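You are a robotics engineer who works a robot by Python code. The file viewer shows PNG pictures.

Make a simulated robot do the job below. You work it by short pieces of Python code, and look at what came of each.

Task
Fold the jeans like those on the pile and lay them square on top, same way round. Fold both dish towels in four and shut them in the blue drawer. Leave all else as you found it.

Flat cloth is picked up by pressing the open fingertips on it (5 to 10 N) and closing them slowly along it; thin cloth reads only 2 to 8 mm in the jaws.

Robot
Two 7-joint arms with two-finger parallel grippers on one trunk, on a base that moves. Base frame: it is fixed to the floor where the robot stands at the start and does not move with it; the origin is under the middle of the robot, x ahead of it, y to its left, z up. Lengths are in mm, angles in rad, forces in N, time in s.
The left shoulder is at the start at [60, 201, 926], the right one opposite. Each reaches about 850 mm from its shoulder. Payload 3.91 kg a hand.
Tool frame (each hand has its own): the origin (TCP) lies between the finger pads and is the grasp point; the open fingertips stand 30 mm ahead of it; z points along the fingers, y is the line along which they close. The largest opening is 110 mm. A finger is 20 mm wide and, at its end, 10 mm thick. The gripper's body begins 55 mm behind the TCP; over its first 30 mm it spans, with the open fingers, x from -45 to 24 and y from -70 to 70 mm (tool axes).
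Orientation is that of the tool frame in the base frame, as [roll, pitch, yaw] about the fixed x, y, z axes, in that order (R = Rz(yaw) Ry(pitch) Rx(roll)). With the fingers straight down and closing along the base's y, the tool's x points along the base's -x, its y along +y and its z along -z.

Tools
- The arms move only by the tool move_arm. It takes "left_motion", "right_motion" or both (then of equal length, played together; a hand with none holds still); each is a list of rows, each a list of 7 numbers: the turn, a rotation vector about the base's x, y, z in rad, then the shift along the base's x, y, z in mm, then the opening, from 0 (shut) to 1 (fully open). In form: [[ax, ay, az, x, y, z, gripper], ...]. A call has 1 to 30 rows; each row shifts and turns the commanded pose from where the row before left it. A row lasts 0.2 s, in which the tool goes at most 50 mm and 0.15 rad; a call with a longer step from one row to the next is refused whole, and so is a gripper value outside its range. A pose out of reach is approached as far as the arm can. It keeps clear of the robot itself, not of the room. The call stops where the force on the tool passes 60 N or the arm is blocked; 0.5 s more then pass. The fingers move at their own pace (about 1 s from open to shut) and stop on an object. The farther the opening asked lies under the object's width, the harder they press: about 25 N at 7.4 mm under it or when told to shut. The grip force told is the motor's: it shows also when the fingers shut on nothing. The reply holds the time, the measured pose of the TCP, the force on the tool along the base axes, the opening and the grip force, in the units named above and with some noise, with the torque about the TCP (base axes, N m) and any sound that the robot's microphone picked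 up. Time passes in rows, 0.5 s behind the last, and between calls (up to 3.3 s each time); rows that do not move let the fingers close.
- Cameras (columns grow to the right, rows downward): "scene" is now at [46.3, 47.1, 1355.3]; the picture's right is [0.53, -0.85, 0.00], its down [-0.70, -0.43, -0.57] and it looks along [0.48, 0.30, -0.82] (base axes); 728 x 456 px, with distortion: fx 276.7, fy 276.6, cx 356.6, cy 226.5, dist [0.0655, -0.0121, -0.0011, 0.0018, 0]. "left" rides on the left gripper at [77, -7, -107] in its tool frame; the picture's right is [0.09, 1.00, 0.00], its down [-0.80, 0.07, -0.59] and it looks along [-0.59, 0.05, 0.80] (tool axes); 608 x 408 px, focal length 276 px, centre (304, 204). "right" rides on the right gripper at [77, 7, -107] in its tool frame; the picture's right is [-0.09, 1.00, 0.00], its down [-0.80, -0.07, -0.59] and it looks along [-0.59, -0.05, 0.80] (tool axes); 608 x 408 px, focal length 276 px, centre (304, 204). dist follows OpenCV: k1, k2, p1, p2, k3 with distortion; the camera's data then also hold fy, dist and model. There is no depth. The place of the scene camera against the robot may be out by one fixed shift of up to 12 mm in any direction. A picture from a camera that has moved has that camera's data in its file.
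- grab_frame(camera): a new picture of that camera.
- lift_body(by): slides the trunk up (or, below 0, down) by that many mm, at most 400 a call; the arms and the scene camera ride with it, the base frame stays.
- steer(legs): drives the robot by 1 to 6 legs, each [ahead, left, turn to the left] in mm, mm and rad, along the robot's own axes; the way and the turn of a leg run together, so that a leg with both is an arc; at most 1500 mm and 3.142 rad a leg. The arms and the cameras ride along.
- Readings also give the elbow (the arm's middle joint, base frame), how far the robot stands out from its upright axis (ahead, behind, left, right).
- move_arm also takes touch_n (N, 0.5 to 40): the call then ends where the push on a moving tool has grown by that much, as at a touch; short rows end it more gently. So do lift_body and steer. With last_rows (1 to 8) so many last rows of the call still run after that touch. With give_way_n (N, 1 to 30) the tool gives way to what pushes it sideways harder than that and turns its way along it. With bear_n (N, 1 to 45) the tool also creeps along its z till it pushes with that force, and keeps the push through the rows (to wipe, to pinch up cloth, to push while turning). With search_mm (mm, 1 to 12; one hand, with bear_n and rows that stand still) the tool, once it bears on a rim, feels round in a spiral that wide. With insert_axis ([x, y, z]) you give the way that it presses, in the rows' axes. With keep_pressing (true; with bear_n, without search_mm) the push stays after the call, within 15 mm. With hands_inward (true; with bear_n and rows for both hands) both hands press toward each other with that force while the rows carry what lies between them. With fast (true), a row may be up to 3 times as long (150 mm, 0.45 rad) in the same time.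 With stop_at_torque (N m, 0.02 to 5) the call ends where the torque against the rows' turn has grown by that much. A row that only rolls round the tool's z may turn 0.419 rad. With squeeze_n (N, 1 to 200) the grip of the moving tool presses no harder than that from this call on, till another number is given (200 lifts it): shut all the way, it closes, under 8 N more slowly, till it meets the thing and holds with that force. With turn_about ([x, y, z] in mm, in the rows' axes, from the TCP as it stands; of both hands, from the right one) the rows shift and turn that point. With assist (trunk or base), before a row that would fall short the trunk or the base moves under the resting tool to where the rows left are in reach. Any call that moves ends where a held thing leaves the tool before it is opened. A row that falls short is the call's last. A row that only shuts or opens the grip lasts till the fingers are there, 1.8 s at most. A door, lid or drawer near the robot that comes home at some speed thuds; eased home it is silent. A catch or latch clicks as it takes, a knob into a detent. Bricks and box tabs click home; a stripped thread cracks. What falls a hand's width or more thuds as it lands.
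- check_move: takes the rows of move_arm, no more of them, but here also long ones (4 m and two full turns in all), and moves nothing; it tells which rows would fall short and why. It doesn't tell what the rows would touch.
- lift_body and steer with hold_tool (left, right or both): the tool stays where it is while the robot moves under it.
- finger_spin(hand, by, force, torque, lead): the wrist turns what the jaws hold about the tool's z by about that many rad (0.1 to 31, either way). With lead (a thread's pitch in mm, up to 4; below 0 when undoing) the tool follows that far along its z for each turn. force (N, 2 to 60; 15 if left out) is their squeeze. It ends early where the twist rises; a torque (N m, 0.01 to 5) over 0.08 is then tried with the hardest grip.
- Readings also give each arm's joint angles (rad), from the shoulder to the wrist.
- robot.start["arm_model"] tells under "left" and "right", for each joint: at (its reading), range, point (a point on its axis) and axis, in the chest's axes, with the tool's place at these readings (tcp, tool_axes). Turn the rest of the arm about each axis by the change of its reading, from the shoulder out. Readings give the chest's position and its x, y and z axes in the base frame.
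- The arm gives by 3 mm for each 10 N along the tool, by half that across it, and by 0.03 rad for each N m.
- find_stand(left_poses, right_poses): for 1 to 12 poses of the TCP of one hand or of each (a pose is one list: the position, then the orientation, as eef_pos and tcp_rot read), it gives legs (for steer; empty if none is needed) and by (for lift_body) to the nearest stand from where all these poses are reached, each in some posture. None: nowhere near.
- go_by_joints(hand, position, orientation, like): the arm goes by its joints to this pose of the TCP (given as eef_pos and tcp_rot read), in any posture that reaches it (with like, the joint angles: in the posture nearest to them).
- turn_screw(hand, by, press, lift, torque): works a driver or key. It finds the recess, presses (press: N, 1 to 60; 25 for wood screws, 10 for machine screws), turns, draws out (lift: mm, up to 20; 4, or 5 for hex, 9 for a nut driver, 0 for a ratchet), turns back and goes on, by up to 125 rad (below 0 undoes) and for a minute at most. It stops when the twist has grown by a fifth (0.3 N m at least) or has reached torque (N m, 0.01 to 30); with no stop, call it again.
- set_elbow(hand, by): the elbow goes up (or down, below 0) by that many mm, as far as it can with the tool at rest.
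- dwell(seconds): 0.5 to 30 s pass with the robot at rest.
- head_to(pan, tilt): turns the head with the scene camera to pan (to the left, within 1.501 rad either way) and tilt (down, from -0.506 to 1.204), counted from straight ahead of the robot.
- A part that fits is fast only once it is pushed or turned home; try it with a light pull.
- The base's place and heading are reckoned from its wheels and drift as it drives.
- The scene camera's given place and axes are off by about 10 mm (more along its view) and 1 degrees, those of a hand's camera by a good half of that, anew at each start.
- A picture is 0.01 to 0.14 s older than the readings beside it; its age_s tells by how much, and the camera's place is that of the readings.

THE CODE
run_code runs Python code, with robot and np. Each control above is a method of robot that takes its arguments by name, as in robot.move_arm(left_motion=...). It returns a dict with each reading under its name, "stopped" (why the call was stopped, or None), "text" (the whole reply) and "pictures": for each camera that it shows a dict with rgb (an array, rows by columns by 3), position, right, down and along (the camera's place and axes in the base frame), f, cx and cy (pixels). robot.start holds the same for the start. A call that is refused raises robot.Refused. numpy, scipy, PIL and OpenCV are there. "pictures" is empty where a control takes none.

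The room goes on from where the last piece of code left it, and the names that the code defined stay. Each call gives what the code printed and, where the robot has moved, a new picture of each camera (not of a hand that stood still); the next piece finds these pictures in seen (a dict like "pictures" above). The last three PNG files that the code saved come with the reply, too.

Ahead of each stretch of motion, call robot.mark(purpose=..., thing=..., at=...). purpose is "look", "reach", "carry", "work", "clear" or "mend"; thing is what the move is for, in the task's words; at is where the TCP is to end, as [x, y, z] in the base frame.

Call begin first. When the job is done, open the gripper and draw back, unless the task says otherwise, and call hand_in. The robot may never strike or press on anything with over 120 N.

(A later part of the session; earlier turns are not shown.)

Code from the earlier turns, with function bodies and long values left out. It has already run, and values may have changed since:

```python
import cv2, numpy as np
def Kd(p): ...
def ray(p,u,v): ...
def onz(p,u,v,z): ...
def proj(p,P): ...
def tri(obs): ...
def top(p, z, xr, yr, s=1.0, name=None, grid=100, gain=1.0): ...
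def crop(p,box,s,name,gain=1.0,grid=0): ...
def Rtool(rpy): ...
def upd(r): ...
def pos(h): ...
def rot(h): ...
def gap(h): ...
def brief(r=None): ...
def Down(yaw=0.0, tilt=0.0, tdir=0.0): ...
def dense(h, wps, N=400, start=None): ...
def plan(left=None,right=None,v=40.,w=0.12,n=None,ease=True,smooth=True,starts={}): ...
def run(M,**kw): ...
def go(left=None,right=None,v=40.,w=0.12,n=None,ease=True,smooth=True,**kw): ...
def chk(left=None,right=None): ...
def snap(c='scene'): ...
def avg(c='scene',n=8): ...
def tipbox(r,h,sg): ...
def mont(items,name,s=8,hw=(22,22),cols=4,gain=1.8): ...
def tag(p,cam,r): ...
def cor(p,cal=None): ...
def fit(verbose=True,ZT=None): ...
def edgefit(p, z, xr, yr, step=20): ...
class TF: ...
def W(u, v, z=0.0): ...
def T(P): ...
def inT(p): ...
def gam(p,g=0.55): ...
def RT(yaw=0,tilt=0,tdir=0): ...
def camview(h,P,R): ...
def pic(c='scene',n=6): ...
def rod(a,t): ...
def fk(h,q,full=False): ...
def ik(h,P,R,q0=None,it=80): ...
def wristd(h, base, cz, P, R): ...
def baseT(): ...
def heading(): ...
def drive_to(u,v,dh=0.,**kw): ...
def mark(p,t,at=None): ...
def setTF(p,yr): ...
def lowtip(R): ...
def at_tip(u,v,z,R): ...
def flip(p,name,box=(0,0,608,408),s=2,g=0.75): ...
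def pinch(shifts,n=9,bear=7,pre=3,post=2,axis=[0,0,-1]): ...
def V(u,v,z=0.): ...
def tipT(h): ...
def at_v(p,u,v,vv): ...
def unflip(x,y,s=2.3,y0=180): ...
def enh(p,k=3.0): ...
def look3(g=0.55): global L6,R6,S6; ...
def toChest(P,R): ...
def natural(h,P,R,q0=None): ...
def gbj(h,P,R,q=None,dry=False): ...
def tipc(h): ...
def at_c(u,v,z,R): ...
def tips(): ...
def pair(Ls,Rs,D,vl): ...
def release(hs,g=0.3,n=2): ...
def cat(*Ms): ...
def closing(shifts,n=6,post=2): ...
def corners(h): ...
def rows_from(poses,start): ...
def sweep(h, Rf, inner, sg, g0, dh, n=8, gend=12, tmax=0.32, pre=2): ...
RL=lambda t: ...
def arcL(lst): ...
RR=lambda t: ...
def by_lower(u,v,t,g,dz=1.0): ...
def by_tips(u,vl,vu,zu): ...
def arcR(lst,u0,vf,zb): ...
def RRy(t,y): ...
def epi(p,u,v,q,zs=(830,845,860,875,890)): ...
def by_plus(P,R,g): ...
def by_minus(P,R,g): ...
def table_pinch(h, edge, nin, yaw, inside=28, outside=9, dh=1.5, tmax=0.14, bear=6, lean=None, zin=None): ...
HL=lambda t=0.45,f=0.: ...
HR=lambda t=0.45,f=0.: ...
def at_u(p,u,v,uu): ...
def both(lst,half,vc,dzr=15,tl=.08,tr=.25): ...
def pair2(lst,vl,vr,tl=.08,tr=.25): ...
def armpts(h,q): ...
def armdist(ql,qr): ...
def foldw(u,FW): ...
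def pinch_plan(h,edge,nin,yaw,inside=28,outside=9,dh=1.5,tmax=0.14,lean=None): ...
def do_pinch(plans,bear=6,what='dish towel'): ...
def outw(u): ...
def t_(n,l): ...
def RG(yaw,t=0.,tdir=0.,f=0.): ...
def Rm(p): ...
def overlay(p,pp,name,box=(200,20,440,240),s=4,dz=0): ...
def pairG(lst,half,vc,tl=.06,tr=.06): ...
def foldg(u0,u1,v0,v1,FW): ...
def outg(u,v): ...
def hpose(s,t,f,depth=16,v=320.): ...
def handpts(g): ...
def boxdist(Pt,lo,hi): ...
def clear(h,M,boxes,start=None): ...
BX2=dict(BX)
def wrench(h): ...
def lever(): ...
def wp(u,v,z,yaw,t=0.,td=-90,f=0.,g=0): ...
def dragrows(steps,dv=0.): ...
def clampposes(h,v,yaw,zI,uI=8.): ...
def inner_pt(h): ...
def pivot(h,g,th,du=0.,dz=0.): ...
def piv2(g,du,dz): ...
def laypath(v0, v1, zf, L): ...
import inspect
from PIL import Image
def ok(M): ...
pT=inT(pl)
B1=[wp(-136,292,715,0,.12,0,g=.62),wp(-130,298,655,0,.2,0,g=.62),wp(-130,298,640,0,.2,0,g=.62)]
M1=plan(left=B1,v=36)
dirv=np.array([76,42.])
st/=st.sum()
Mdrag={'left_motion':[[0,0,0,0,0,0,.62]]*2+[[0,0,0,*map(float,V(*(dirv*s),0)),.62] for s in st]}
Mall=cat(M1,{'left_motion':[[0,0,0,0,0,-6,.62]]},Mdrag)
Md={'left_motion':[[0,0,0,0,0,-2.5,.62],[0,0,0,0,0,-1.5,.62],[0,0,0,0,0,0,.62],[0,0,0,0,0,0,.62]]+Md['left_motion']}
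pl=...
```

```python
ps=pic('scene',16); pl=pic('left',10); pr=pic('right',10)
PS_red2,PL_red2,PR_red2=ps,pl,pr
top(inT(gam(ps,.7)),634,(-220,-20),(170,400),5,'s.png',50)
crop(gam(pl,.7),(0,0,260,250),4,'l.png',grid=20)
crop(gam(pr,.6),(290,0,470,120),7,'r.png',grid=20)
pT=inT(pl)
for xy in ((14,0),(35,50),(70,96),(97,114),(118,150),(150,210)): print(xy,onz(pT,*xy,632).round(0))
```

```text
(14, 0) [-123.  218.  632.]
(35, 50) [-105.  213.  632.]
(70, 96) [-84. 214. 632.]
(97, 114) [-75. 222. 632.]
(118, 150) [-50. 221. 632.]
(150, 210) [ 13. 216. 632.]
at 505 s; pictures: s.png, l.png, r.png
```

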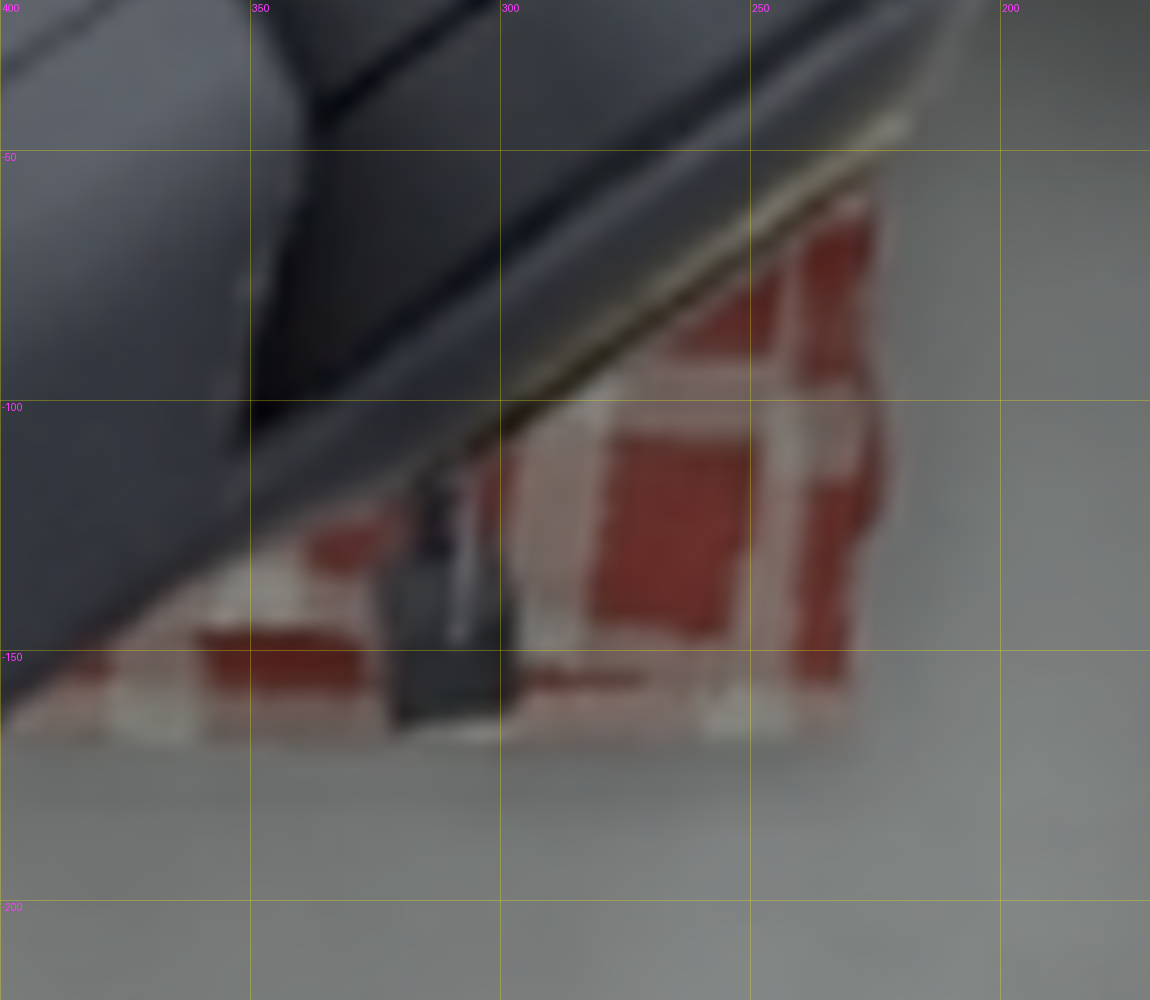

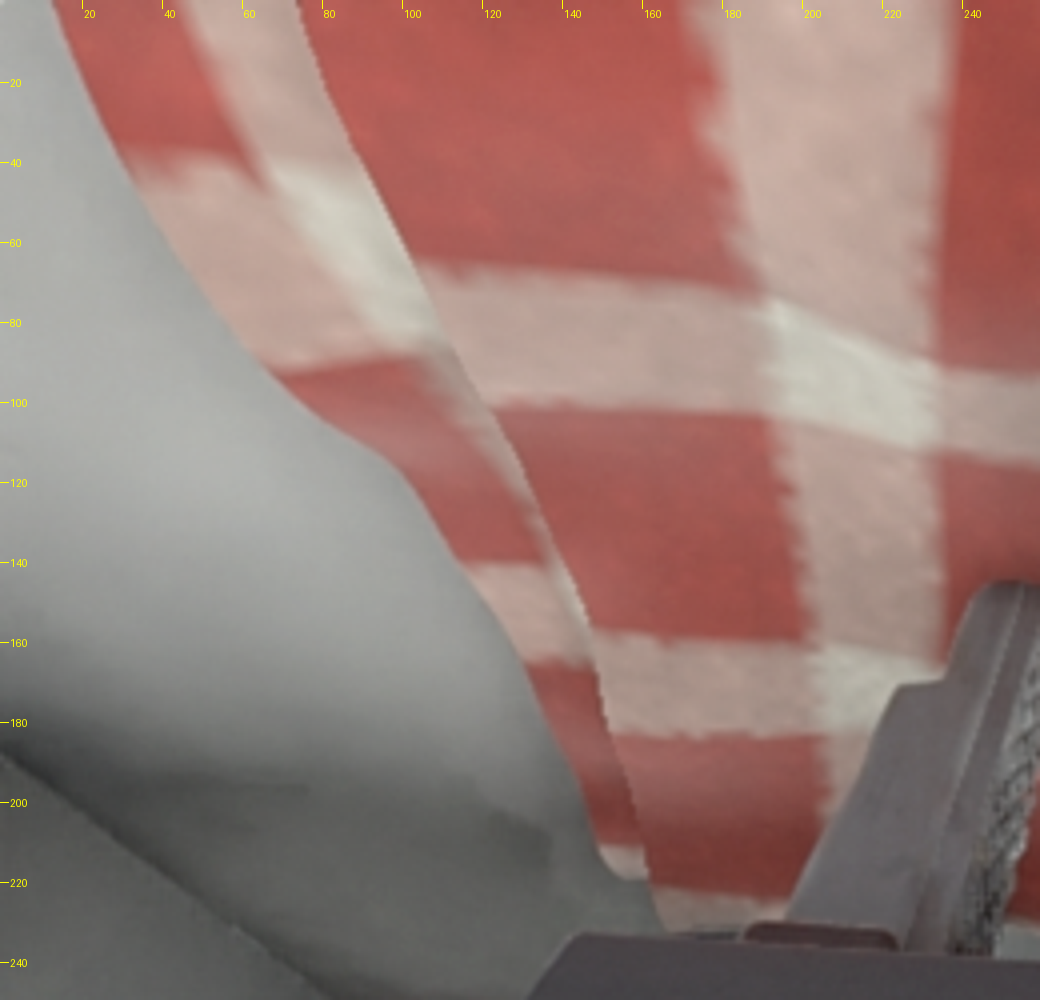

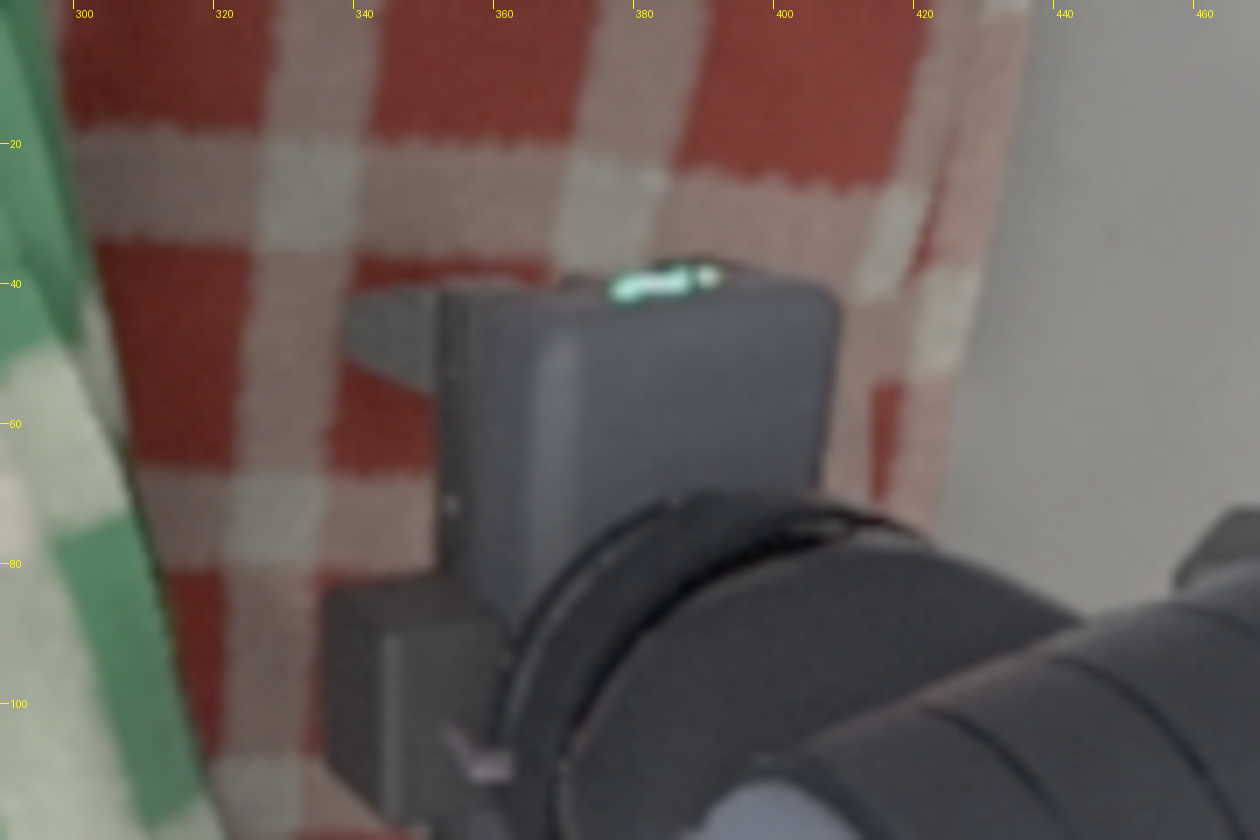

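```python
z0=tipc('left')[2]
Md=plan(left=[wp(-127,339,z0-1,0,.2,0,g=.62)],n=9)
print(clear('left',Md,BX2))
Eo=[wp(-130,345,680,0,.15,0,g=.6),wp(-150,420,790,20,.05,0,g=.58),wp(-160,540,900,50,0,0,g=.56)]
Mo=plan(left=Eo,v=44,starts={'left':wp(-127,339,z0-1,0,.2,0,g=.62)})
print(clear('left',cat(Md,Mo),BX2))
if ok(cat(Md,Mo)):
    mark('mend','red dish towel',wp(-127,339,636,0,.2,0)[0])
    run(Md,bear_n=4,insert_axis=[0,0,-1]); print(tipc('left')); brief()
    mark('clear','red dish towel',Eo[-1][0])
    go(left=Eo,v=44); print(tipc('left'))
    ps=pic('scene',10); pl=pic('left',6); pr=pic('right',6)
    PS_red3,PL_red3,PR_red3=ps,pl,pr
    top(inT(gam(ps,.7)),634,(-290,0),(130,520),3,'s.png',50)
    Image.fromarray(pl['rgb'].astype('uint8')).resize((1216,816),Image.LANCZOS).save('l.png')
    Image.fromarray(pr['rgb'].astype('uint8')).resize((1216,816),Image.LANCZOS).save('r.png')
```

```text
{'slab': np.float64(40.5), 'leg': np.float64(205.0), 'panel': np.float64(17.4), 'bar': np.float64(85.6), 'wallR': np.float64(148.0), 'wallL': np.float64(120.6), 'apron': np.float64(71.5), 'floor': np.float64(5.8), 'chest': np.float64(132.6), 'green': np.float64(0.0)}
{'slab': np.float64(40.5), 'leg': np.float64(205.0), 'panel': np.float64(17.4), 'bar': np.float64(85.6), 'wallR': np.float64(148.0), 'wallL': np.float64(90.7), 'apron': np.float64(71.5), 'floor': np.float64(5.8), 'chest': np.float64(46.9), 'green': np.float64(0.0)}
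every row is in reach
[-126.144  339.276  636.022]
t 507.2 stopped: None | base [-53.2, 527.8, -0.037] chest z 1144.3
  left [309.6, 364.9, 665.4] [3.14, 0.204, 3.096] F [0.5, -0.4, 3.1] gap 67.7 g 0.1 elb [193.0, 435.0, 1163.0]
  right [413.4, 340.1, 978.5] [-3.042, 0.009, -1.62] F [-0.1, 0.6, 0.4] gap 45.4 g 0.0 elb [200.0, 222.0, 1400.0]
  >> left joints allow a turn about the tool's z of [4.887, -2.618]
[-161.458  540.824  898.101]
at 510 s; pictures: scene, left, s.png, l.png, r.png
```

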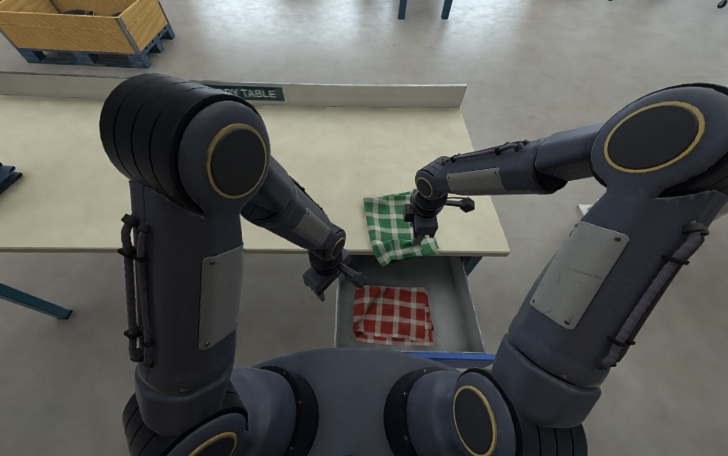

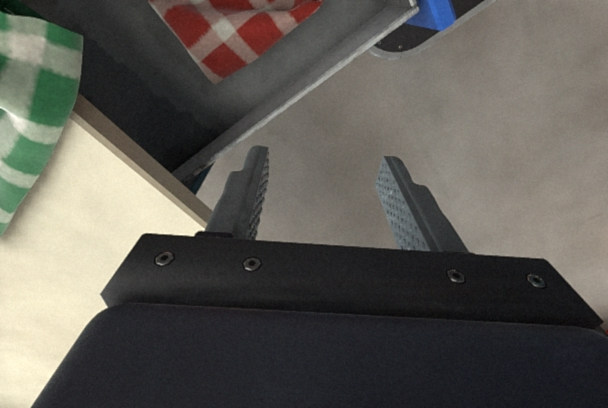

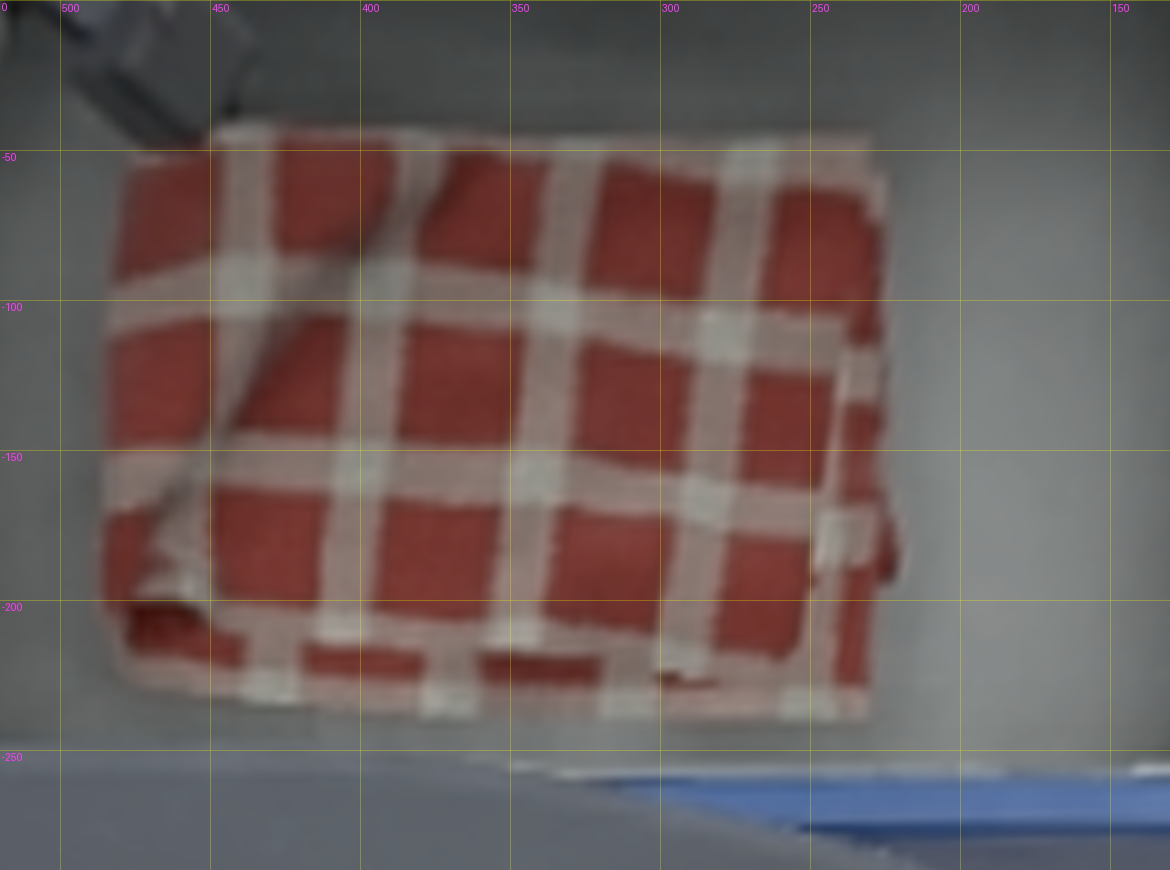

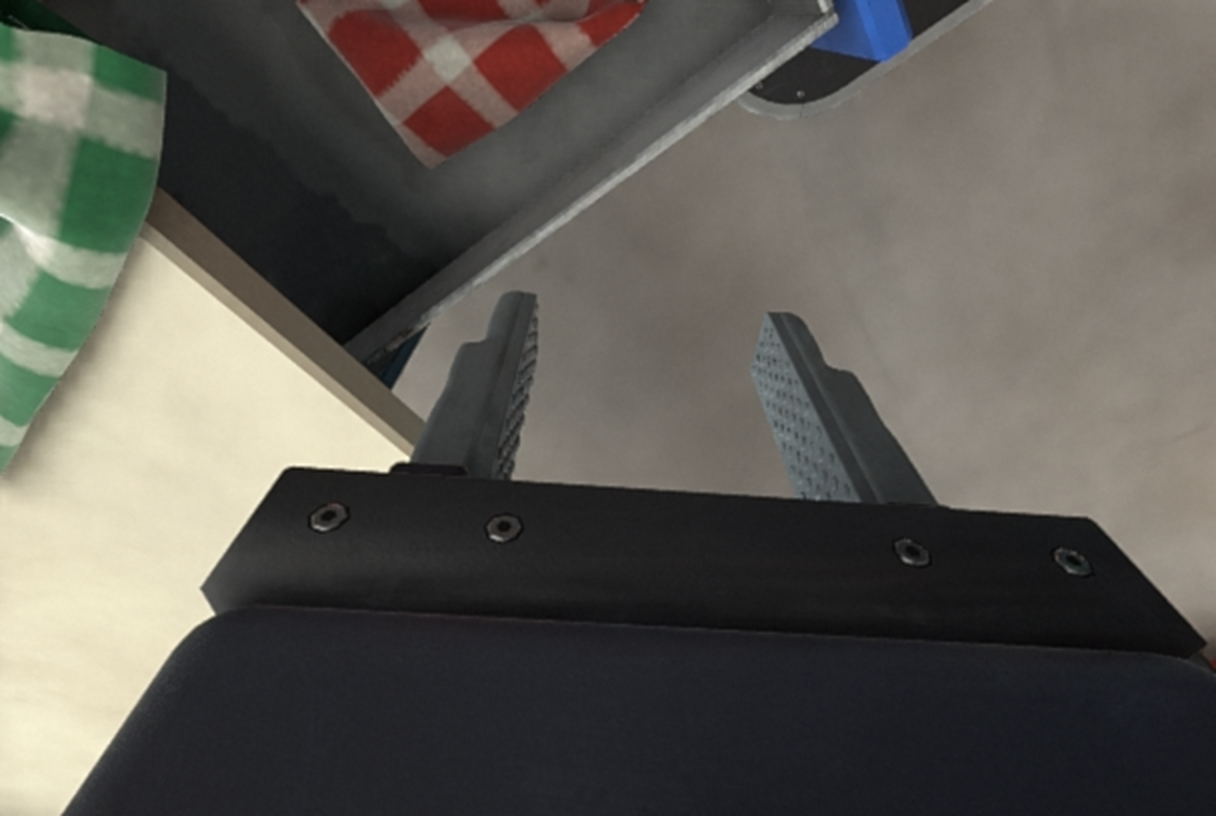

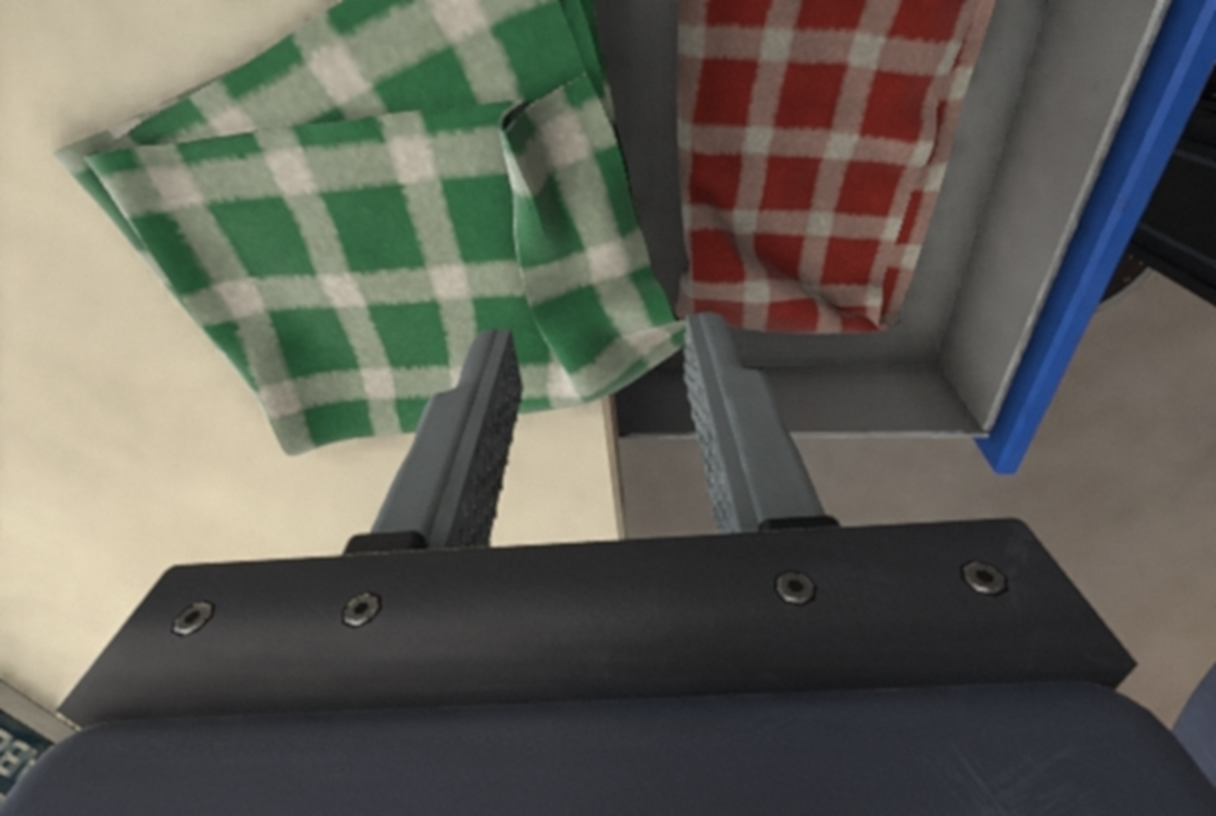

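```python
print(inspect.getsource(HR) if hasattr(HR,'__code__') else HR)
def wr(u,v,z,t=0.,f=0.,g=0.):
    R=HR(t,f); return (at_c(u,v,z,R),R,g)
C1=[wr(-95,285,900,0,.05,.5),wr(-122,250,800,0,0,.6),wr(-120,240,700,0.0,0,.655)]
M=plan(right=C1,v=44)
print(clear('right',M,BX2))
if ok(M):
    mark('mend','red dish towel',C1[-1][0])
    run(M); print(tipc('right'))
    pr=pic('right',8); PR_red4=pr
    Image.fromarray(gam(pr,.8)['rgb'].astype('uint8')).resize((1216,816),Image.LANCZOS).save('r.png')
    top(inT(gam(pr,.7)),634,(-260,-20),(180,400),4.5,'s.png',20)
```

```text
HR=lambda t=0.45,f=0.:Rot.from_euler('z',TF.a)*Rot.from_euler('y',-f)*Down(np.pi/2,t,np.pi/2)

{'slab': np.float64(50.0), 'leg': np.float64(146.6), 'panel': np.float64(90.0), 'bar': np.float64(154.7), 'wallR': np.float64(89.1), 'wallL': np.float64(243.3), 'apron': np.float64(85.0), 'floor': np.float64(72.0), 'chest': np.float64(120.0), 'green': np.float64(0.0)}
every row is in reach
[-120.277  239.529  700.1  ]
at 512 s; pictures: scene, right, r.png, s.png
```

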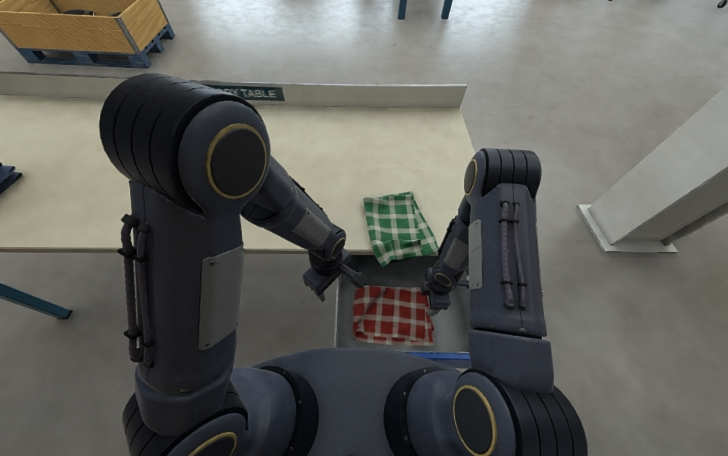

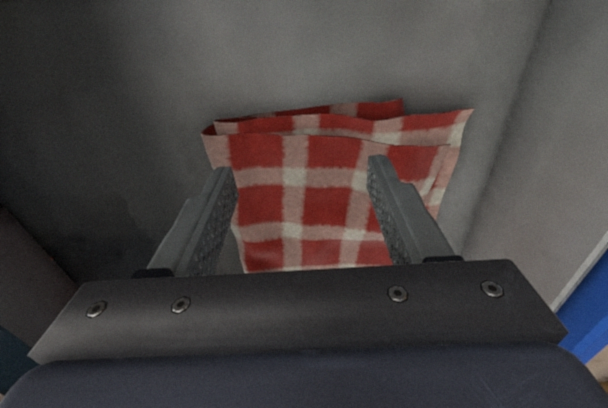

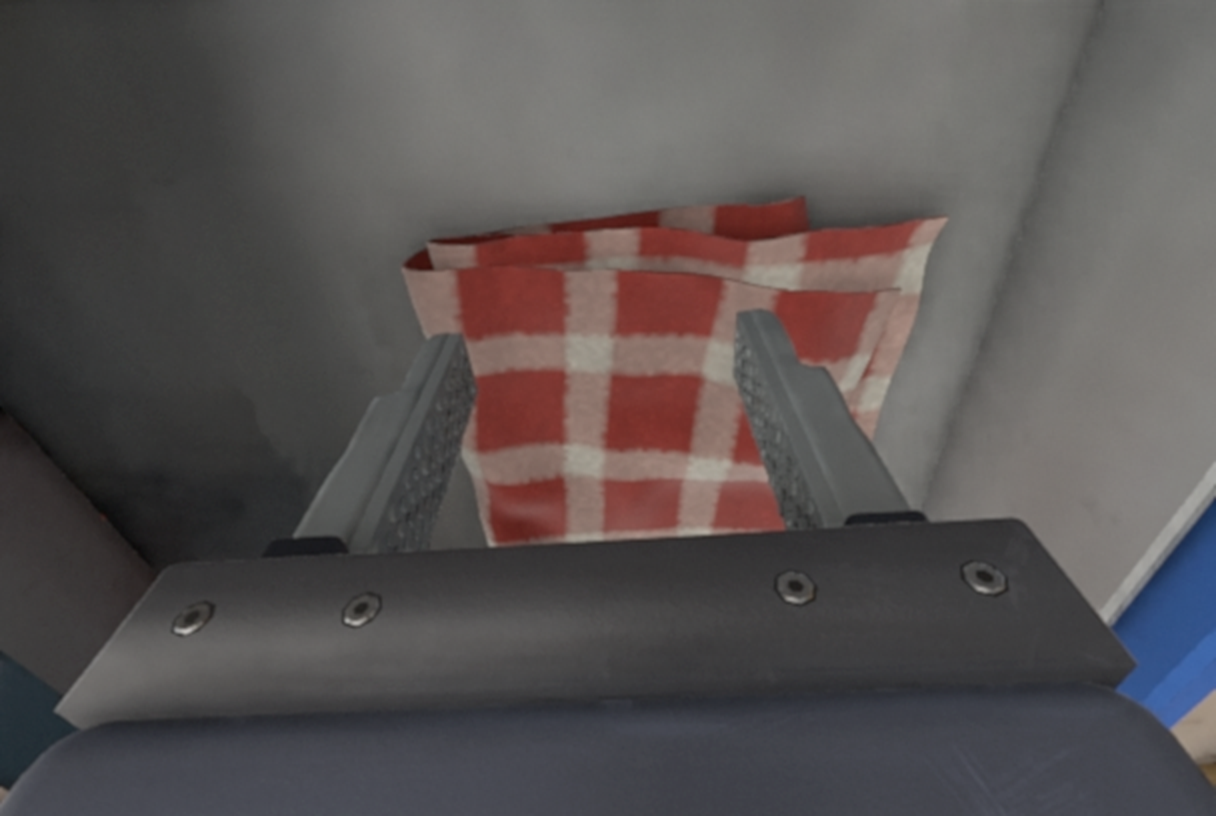

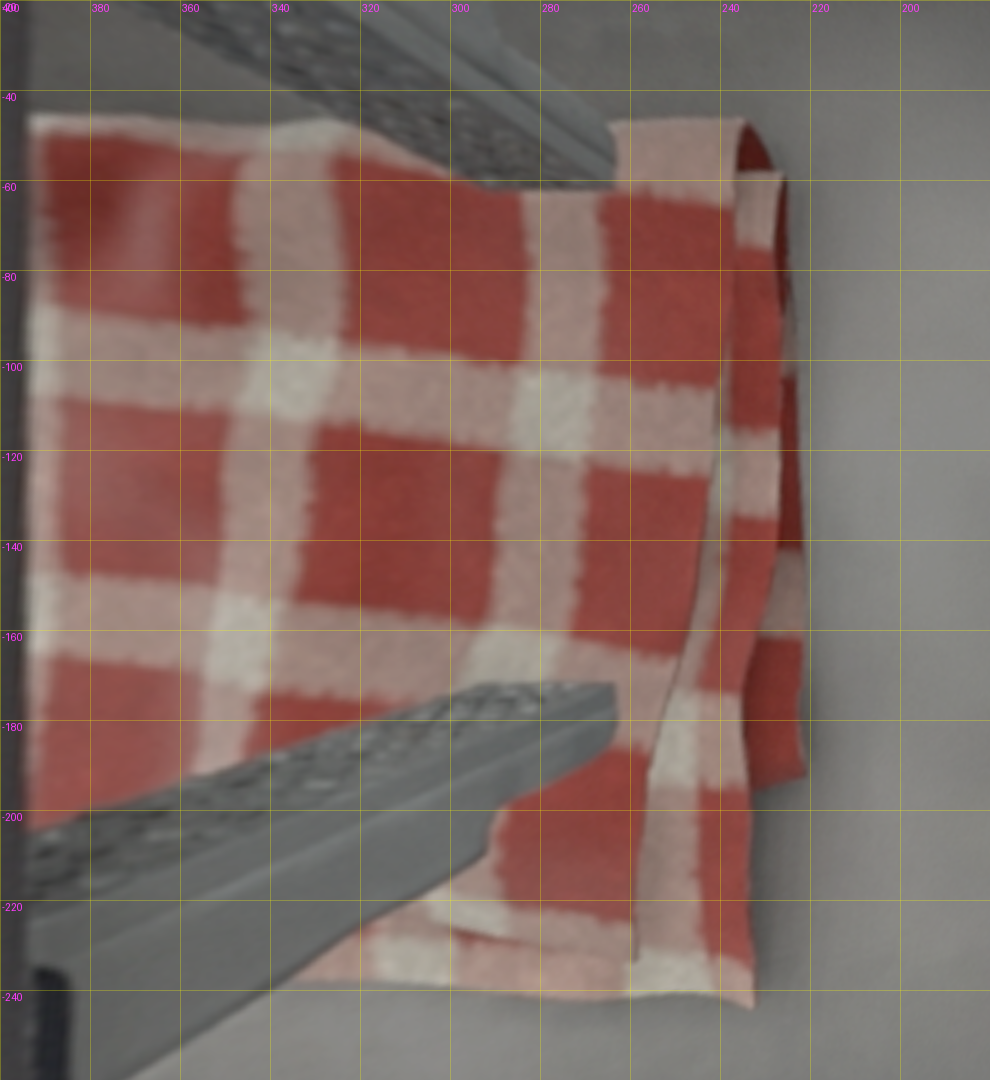

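```python
crop(gam(PR_red4,.6),(190,85,490,165),4.5,'r.png',grid=20)
names=[k for k,v in list(globals().items()) if isinstance(v,dict) and 'rgb' in v]
print(names)
for k in names:
    p=globals()[k]; a=p['rgb'].astype(float); red=((a[...,0]>1.7*a[...,1])&(a[...,0]>70)&(a[...,0]>1.7*a[...,2])).sum()
    print(k,p['rgb'].shape,int(red),np.round(p['position']),end=' | ')
import os; print(sorted(os.listdir('.')))
```

```text
['p', 'S1', 'S2', 's0', 'S2b', 'L2b', 'q', 'S4', 'S5', 'L5', 'R5', 'S6', 'L6', 'R6', 'l', 'rr_', 'pl', 'pr', 'ps', 'S7', 'L7', 's7', 'l7', 'S8', 's8', 'R8', 'r8', 'S9', 'R9', 'L9', 's9', 'r9', 'l9', 'ps_green0', 'S', 'PL', 'PR', 'PL2', 'PR2', 'PL3', 'PL4', 'PL5', 'S_before', 'PS_red1', 'PL_red1', 'PR_red1', 'pT', 'PS_red2', 'PL_red2', 'PR_red2', 'PS_red3', 'PL_red3', 'PR_red3', 'PR_red4']
p (456, 728, 3) 1592 [ 288.  762. 1475.] | S1 (456, 728, 3) 5414 [  32.   95. 1392.] | S2 (456, 728, 3) 2214 [ 215. 1800. 1466.] | s0 (456, 728, 3) 375 [  46.   47. 1355.] | S2b (456, 728, 3) 2216 [ 215. 1800. 1466.] | L2b (408, 608, 3) 0 [ 533. 2226. 1096.] | q (408, 608, 3) 0 [ 842.  437. 1004.] | S4 (456, 728, 3) 1380 [ 278. 1091. 1457.] | S5 (456, 728, 3) 1744 [ 322. 1089. 1457.] | L5 (408, 608, 3) 45 [ 884. 1570.  903.] | R5 (408, 608, 3) 42 [881. 652. 905.] | S6 (456, 728, 3) 1 [ 320. 1090. 1576.] | L6 (408, 608, 3) 497 [613. 832. 974.] | R6 (408, 608, 3) 1432 [602. 894. 956.] | l (408, 608, 3) 697 [  94. 1539.  995.] | rr_ (408, 608, 3) 1742 [ 61. 686. 974.] | pl (408, 608, 3) 4052 [ 242.  506. 1036.] | pr (408, 608, 3) 14218 [307. 187. 837.] | ps (456, 728, 3) 1287 [  13.  523. 1575.] | S7 (456, 728, 3) 0 [ 273. 1743. 1576.] | L7 (408, 608, 3) 0 [ 484. 2253. 1252.] | s7 (456, 728, 3) 0 [-244. 1710. 1576.] | l7 (408, 608, 3) 0 [ -52. 2225. 1254.] | S8 (456, 728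, 3) 805 [ 243.  538. 1576.] | s8 (456, 728, 3) 805 [-214.  504. 1576.] | R8 (408, 608, 3) 6651 [ 501.  148. 1167.] | r8 (408, 608, 3) 6651 [  71.  133. 1160.] | S9 (456, 728, 3) 4391 [ 288.  760. 1575.] | R9 (408, 608, 3) 15342 [ 450.  736. 1082.] | L9 (408, 608, 3) 15235 [ 669.  711. 1078.] | s9 (456, 728, 3) 85 [-213.  503. 1575.] | r9 (408, 608, 3) 20793 [ -9. 569. 996.] | l9 (408, 608, 3) 23968 [ 213.  543. 1002.] | ps_green0 (456, 728, 3) 1664 [-179.  731. 1475.] | S (456, 728, 3) 350 [-443.  478. 1576.] | PL (408, 608, 3) 26559 [-215.  257.  836.] | PR (408, 608, 3) 3951 [ -46.  241. 1076.] | PL2 (408, 608, 3) 0 [330. 702. 971.] | PR2 (408, 608, 3) 0 [ 431.  460. 1051.] | PL3 (408, 608, 3) 0 [ 388.  441. 1005.] | PL4 (408, 608, 3) 0 [397. 456. 969.] | PL5 (408, 608, 3) 0 [384. 455. 984.] | S_before (456, 728, 3) 2156 [-175.  515. 1575.] | PS_red1 (456, 728, 3) 1269 [  13.  522. 1575.] | PL_red1 (408, 608, 3) 19017 [210. 294. 937.] | PR_red1 (408, 608, 3) 6911 [ 392.  262. 1084.] | pT (408, 608, 3) 55822 [-170.  323.  746.] | PS_red2 (456, 728, 3) 18 [  12.  522. 1575.] | PL_red2 (408, 608, 3) 55822 [268. 360. 743.] | PR_red2 (408, 608, 3) 963 [ 392.  262. 1084.] | PS_red3 (456, 728, 3) 1287 [  13.  523. 1575.] | PL_red3 (408, 608, 3) 4052 [ 242.  506. 1036.] | PR_red3 (408, 608, 3) 8785 [ 392.  263. 1084.] | PR_red4 (408, 608, 3) 14218 [307. 187. 837.] | ['.link', '.mark', '.new', '.shown', 'a.png', 'b.png', 'c.png', 'l.png', 'now.json', 'pics', 'printed.txt', 'r.png', 's.png']
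at 512 s; pictures: r.png
```

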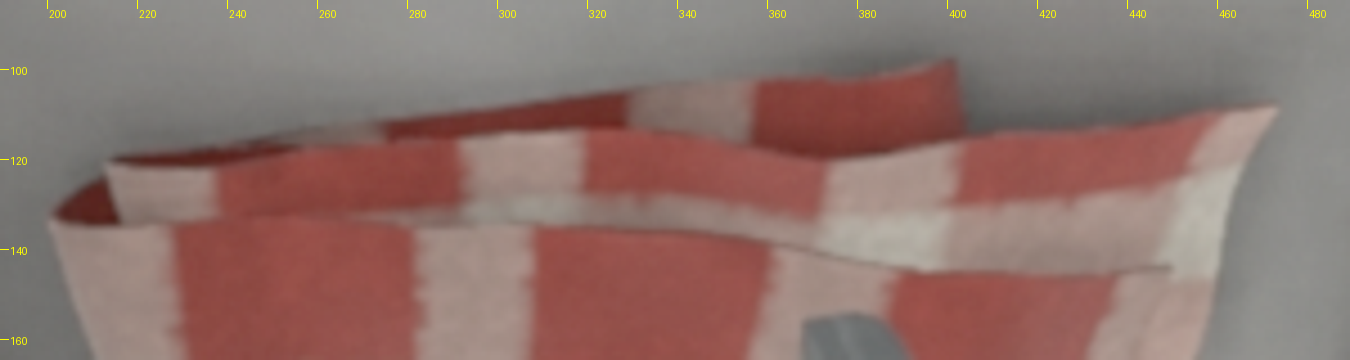

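```python
for k,n in (('S1','s.png'),('S9','l.png'),('R9','r.png')):
    p=globals()[k]; Image.fromarray(p['rgb'].astype('uint8')).resize((p['rgb'].shape[1]*2,p['rgb'].shape[0]*2),Image.LANCZOS).save(n)
```

```text
at 512 s; pictures: s.png, l.png, r.png
```

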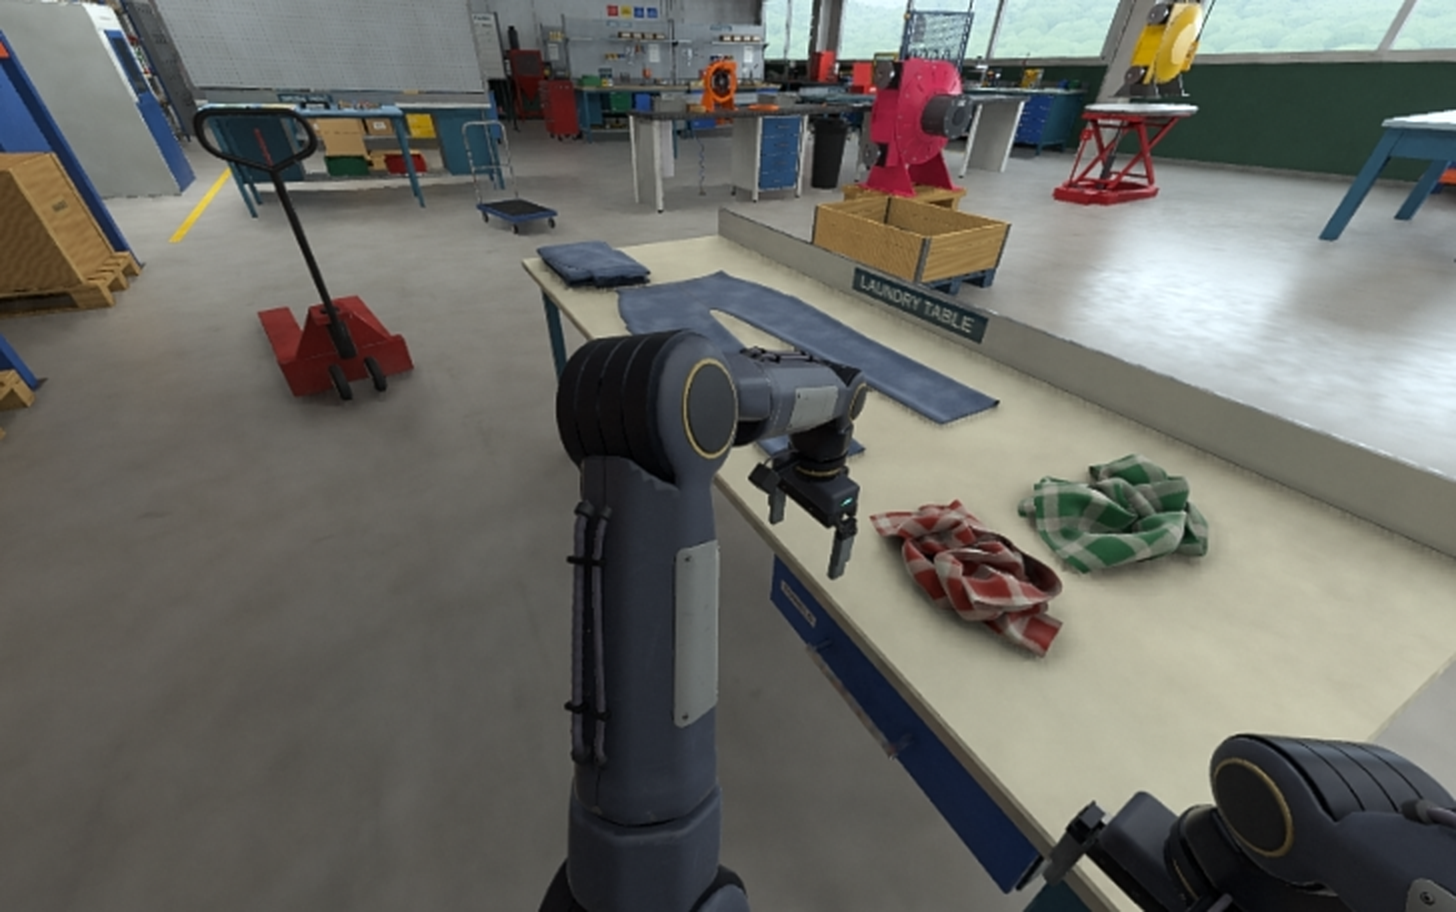

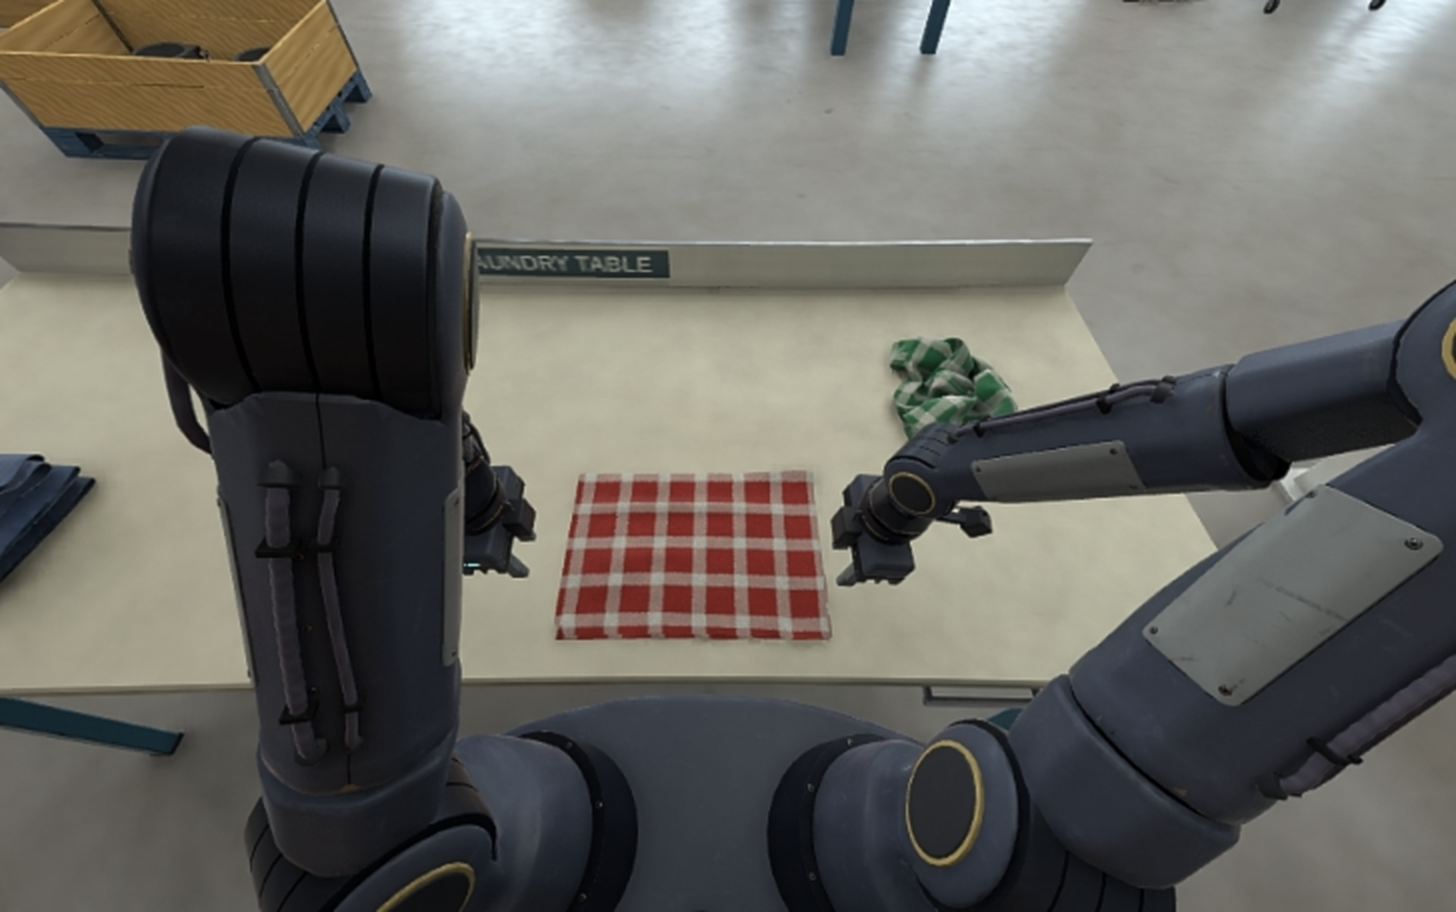

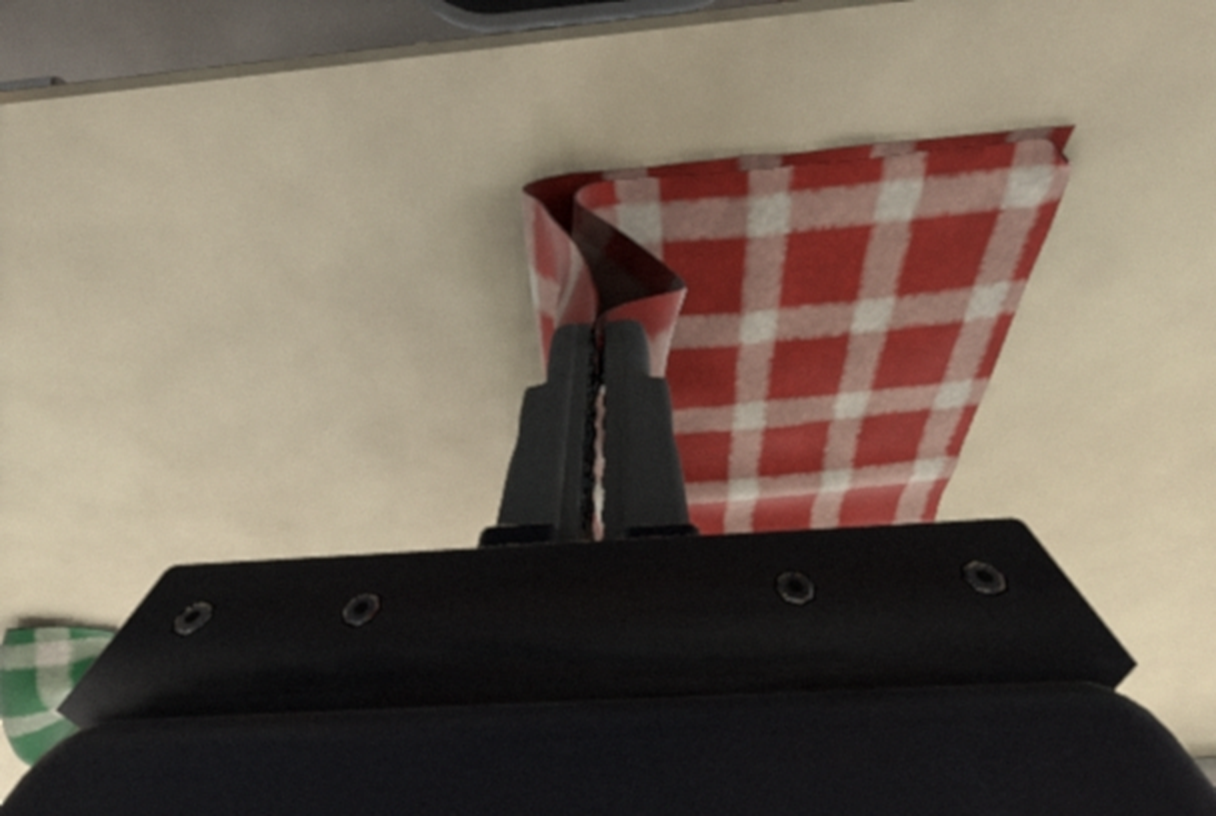

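```python
G0=72/110
C2=[wr(-111,252,655,0,0,G0),wr(-110,254,637,0,0,G0)]
M=plan(right=C2,v=20)
print(clear('right',M,BX2))
if ok(M):
    mark('mend','red dish towel',C2[-1][0])
    run(M); print(tipc('right'))
    rows=[[0,0,0,0,0,-1.5,G0],[0,0,0,0,0,-1,G0]]+[[0,0,0,0,0,0,G0]]*3+[[0,0,0,0,0,0,float(g)] for g in np.linspace(G0,0,12)[1:]]+[[0,0,0,0,0,0,0.]]*2
    run({'right_motion':rows},bear_n=7,insert_axis=[0,0,-1]); print(tipc('right')); brief()
    pr=pic('right',8); ps=pic('scene',8)
    Image.fromarray(gam(pr,.8)['rgb'].astype('uint8')).resize((1216,816),Image.LANCZOS).save('r.png')
    top(inT(gam(ps,.7)),634,(-290,0),(130,520),3,'s.png',50)
```

```text
{'slab': np.float64(42.6), 'leg': np.float64(140.9), 'panel': np.float64(90.7), 'bar': np.float64(151.6), 'wallR': np.float64(37.5), 'wallL': np.float64(215.1), 'apron': np.float64(75.0), 'floor': np.float64(9.0), 'chest': np.float64(136.3), 'green': np.float64(0.0)}
every row is in reach
[-109.607  254.973  637.7  ]
[-108.675  255.389  635.4  ]
t 520.0 stopped: None | base [-53.2, 527.8, -0.037] chest z 1144.2
  left [289.7, 567.8, 928.1] [3.138, -0.007, -2.314] F [-0.8, -0.6, -0.7] gap 61.8 g 0.0 elb [195.0, 644.0, 1422.0]
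  right [329.2, 280.2, 665.4] [-3.138, -0.004, -1.614] F [0.0, 0.1, 6.8] gap 15.5 g 22.6 elb [338.0, 299.0, 1183.0]
  >> left_mean force [-0.78, -0.68, -0.84]
  >> right_mean force [-0.3, 0.54, 7.02]
  >> right joints allow a turn about the tool's z of [6.283, -2.967]
at 520 s; pictures: scene, right, r.png, s.png
```

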